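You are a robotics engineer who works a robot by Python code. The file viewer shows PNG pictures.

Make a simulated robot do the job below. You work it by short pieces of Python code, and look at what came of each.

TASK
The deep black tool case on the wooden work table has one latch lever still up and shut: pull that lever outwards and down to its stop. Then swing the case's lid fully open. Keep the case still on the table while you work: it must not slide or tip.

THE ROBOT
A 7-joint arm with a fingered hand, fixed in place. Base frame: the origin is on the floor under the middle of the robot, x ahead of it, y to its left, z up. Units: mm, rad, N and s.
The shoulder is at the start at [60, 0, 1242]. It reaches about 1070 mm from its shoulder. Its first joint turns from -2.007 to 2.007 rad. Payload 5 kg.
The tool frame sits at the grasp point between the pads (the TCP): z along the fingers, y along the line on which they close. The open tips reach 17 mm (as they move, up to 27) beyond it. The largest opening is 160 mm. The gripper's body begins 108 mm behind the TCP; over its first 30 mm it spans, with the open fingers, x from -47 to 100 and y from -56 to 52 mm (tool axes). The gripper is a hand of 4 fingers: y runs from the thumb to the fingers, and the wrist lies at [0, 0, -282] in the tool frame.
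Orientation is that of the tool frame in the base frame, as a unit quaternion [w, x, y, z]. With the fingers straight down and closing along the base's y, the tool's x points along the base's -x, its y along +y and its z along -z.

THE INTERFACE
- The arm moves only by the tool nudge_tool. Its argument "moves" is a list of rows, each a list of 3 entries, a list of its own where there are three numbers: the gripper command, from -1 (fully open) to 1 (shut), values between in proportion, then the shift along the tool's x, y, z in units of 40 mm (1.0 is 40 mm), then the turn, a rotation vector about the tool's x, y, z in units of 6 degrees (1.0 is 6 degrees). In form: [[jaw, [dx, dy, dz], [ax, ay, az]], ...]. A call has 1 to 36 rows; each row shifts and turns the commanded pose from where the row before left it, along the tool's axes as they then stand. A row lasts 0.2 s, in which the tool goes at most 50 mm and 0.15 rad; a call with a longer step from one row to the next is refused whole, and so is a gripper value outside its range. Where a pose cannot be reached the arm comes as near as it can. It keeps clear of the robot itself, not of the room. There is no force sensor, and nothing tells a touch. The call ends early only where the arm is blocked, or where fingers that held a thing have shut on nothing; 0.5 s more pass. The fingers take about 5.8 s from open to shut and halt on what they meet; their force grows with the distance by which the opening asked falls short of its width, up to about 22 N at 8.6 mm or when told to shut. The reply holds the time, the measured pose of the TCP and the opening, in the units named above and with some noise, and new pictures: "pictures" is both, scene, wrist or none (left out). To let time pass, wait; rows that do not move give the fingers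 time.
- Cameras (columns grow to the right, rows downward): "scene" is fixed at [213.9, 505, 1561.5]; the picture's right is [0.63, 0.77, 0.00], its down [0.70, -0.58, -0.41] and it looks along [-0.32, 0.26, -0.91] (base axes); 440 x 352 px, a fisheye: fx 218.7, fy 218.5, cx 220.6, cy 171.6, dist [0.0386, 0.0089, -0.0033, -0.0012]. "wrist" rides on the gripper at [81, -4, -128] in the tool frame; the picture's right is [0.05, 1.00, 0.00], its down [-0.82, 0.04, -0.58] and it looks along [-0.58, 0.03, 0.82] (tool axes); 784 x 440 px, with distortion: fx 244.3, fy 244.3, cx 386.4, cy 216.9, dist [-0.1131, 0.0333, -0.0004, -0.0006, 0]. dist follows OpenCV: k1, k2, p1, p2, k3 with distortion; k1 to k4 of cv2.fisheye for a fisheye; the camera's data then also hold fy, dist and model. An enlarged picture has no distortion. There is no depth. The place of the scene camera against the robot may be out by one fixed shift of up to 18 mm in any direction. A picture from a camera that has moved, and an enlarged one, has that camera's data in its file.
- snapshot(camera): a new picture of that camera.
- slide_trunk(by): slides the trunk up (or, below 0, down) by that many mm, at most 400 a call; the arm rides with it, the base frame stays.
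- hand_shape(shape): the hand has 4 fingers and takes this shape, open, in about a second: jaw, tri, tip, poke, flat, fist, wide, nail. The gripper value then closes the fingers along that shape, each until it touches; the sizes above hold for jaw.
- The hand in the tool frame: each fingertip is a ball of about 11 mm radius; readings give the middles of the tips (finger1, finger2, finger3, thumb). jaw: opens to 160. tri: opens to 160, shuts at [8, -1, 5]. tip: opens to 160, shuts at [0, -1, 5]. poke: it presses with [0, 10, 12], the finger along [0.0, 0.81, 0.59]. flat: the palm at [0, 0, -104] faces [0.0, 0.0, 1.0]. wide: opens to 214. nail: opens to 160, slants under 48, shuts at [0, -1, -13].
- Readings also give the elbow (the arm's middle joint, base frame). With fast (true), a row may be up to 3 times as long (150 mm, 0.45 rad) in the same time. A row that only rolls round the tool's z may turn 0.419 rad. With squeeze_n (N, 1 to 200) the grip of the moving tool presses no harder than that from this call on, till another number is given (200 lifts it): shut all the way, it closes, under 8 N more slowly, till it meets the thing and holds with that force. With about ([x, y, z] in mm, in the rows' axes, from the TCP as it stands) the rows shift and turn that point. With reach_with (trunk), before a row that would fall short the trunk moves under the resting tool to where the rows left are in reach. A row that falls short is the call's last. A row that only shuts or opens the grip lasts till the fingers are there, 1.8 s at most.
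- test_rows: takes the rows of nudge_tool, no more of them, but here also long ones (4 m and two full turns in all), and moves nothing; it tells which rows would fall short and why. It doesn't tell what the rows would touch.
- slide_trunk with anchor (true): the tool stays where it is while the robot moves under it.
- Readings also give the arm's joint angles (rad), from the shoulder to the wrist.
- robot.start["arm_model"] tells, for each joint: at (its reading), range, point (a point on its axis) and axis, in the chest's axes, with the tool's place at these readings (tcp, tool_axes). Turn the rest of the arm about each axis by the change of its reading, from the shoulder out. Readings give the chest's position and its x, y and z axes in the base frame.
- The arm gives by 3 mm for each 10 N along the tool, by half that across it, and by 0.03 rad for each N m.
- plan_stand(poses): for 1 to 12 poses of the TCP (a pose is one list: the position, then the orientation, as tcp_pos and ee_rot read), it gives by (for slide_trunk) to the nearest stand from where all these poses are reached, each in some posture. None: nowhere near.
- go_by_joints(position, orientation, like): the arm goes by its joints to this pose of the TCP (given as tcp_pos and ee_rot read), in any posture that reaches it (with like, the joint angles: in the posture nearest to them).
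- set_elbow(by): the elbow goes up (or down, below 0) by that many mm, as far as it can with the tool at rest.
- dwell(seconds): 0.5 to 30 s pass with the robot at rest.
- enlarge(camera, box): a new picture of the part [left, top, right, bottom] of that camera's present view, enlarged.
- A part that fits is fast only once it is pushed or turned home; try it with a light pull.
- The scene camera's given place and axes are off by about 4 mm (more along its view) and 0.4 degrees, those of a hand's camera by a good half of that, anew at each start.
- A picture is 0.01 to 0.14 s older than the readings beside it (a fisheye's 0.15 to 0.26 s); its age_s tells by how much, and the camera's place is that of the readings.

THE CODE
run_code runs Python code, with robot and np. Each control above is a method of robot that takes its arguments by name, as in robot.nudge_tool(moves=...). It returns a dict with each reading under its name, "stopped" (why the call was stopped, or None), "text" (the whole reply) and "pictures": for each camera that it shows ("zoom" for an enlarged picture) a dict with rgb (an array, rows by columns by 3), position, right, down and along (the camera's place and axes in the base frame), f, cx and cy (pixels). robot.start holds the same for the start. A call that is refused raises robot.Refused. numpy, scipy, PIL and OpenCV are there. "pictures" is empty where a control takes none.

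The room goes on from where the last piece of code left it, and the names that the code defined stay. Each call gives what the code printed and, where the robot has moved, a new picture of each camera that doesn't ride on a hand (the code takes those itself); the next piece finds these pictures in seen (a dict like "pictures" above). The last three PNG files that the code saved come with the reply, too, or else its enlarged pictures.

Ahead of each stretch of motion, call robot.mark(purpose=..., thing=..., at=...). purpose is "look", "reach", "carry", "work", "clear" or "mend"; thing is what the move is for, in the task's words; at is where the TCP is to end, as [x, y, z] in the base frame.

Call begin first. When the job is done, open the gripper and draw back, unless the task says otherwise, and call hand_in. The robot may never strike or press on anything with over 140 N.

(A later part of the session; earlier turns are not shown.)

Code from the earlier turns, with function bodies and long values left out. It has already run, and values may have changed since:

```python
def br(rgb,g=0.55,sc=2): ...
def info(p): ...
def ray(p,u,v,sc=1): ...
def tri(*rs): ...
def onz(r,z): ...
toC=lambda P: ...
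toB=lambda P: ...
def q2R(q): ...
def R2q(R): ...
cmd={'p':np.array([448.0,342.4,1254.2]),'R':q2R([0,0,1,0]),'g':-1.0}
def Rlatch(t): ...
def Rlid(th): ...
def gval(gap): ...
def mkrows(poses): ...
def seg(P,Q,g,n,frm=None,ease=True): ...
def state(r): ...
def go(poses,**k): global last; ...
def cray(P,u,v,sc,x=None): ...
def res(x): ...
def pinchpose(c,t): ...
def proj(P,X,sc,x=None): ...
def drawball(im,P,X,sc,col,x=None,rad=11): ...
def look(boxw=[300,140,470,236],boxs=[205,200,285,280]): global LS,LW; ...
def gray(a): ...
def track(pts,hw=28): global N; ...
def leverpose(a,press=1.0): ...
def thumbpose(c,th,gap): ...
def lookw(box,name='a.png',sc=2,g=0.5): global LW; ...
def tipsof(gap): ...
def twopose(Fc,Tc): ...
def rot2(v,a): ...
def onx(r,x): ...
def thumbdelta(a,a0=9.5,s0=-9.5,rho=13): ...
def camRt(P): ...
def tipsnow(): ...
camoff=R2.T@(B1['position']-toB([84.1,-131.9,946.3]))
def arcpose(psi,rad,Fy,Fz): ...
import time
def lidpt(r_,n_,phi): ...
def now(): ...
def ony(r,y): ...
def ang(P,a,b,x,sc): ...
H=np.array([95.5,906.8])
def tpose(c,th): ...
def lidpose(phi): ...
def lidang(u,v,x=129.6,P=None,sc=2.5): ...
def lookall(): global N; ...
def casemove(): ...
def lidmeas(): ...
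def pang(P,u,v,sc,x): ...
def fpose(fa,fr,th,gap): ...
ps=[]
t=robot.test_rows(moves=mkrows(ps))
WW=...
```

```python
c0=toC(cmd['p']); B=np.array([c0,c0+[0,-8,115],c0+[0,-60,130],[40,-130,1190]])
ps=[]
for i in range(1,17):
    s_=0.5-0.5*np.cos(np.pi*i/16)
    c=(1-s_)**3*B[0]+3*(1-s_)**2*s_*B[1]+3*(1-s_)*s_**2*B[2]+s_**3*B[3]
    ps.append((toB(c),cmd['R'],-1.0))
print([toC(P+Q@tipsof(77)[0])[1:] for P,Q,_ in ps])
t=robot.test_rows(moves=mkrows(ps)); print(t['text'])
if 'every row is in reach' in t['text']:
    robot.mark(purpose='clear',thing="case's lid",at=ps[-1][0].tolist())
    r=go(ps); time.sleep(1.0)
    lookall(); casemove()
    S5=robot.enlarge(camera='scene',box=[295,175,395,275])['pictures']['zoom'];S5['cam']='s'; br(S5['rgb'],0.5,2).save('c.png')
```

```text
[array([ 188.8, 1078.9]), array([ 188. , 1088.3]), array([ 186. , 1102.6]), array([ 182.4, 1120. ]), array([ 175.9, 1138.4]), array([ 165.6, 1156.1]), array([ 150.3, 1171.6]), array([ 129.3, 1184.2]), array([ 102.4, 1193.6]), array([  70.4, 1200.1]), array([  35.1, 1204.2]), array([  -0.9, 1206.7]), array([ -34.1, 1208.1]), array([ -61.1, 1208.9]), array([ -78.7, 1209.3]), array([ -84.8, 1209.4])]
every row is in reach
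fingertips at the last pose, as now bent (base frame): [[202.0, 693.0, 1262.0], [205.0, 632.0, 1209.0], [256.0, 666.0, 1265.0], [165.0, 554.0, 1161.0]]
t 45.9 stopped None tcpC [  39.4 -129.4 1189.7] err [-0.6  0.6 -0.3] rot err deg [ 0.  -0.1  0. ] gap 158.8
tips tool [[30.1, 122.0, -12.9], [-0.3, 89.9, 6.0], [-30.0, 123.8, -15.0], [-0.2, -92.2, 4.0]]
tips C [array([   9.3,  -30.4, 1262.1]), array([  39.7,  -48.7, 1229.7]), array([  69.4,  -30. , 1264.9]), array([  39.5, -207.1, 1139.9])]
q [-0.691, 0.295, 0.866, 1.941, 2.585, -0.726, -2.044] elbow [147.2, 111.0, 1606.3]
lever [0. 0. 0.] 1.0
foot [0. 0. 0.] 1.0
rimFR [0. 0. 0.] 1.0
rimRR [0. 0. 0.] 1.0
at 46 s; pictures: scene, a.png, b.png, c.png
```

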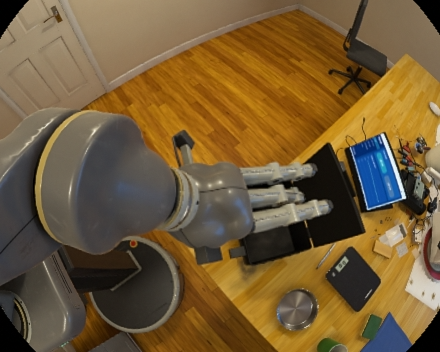

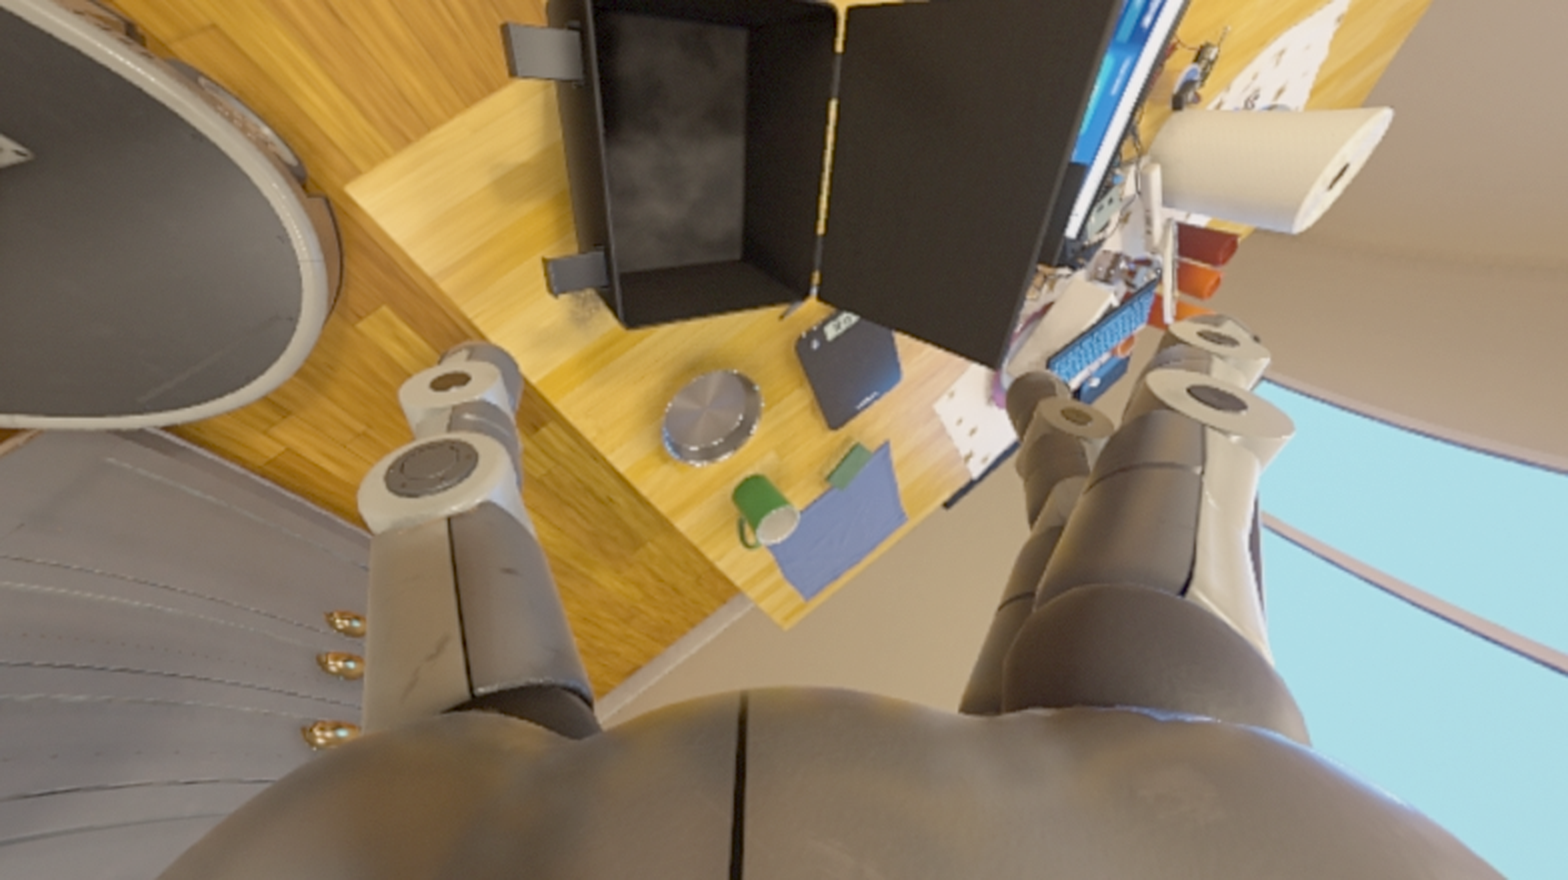

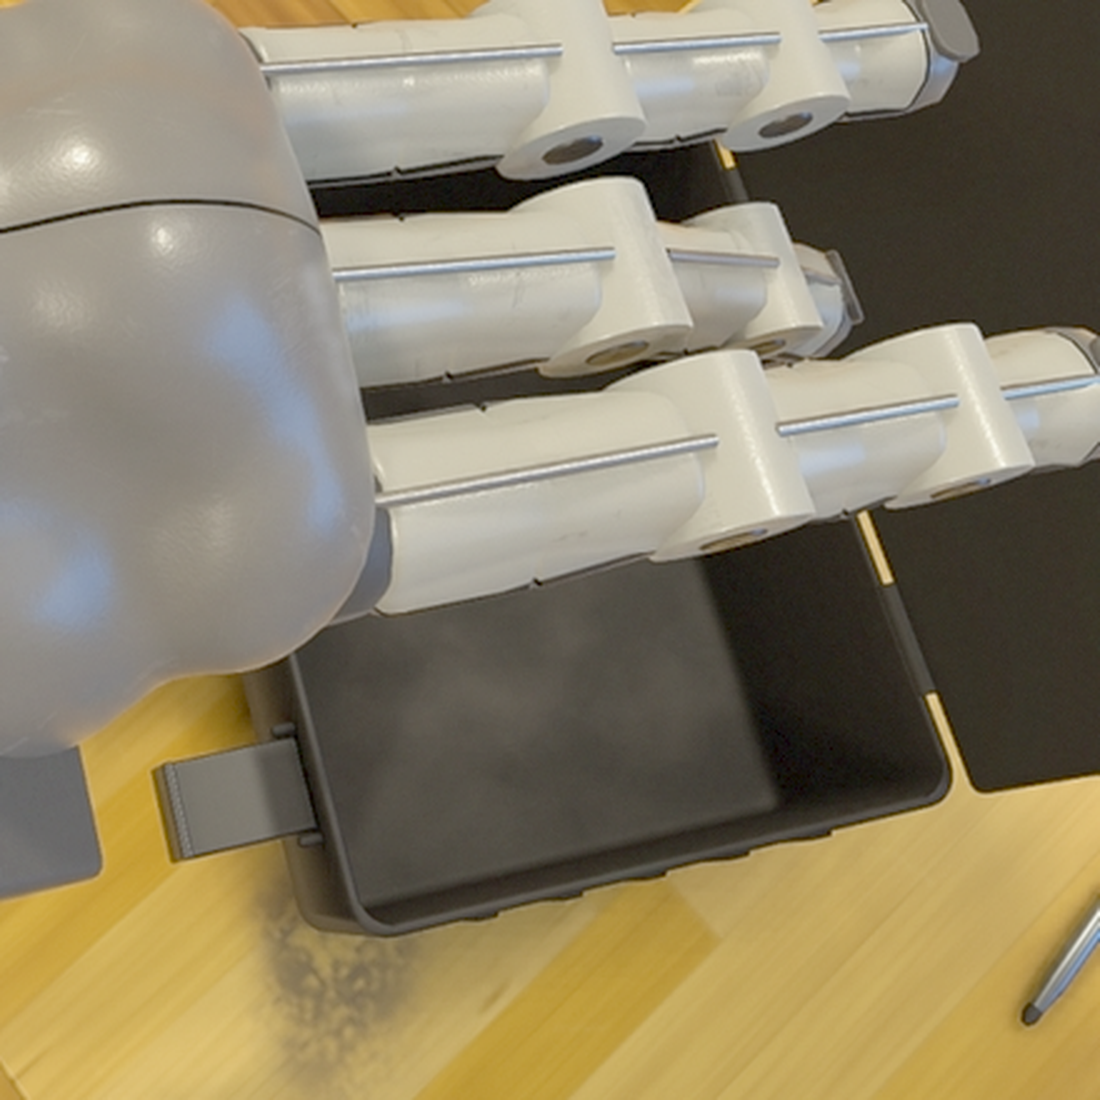

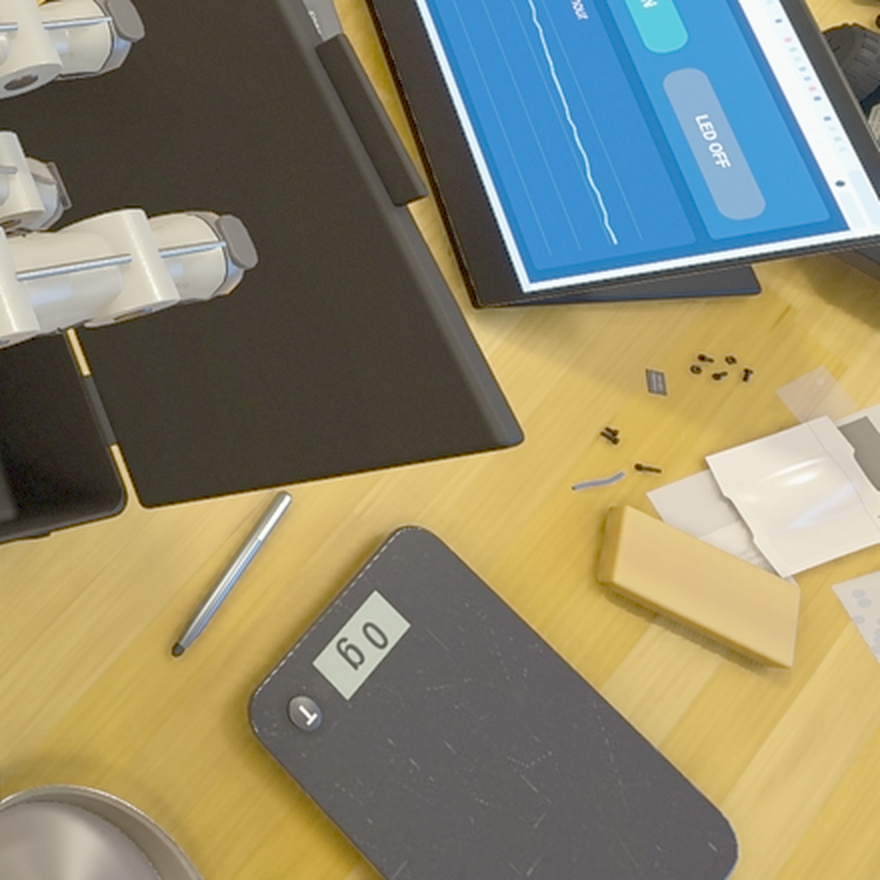

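Request:
hand_in()

```text
Handed in.
```

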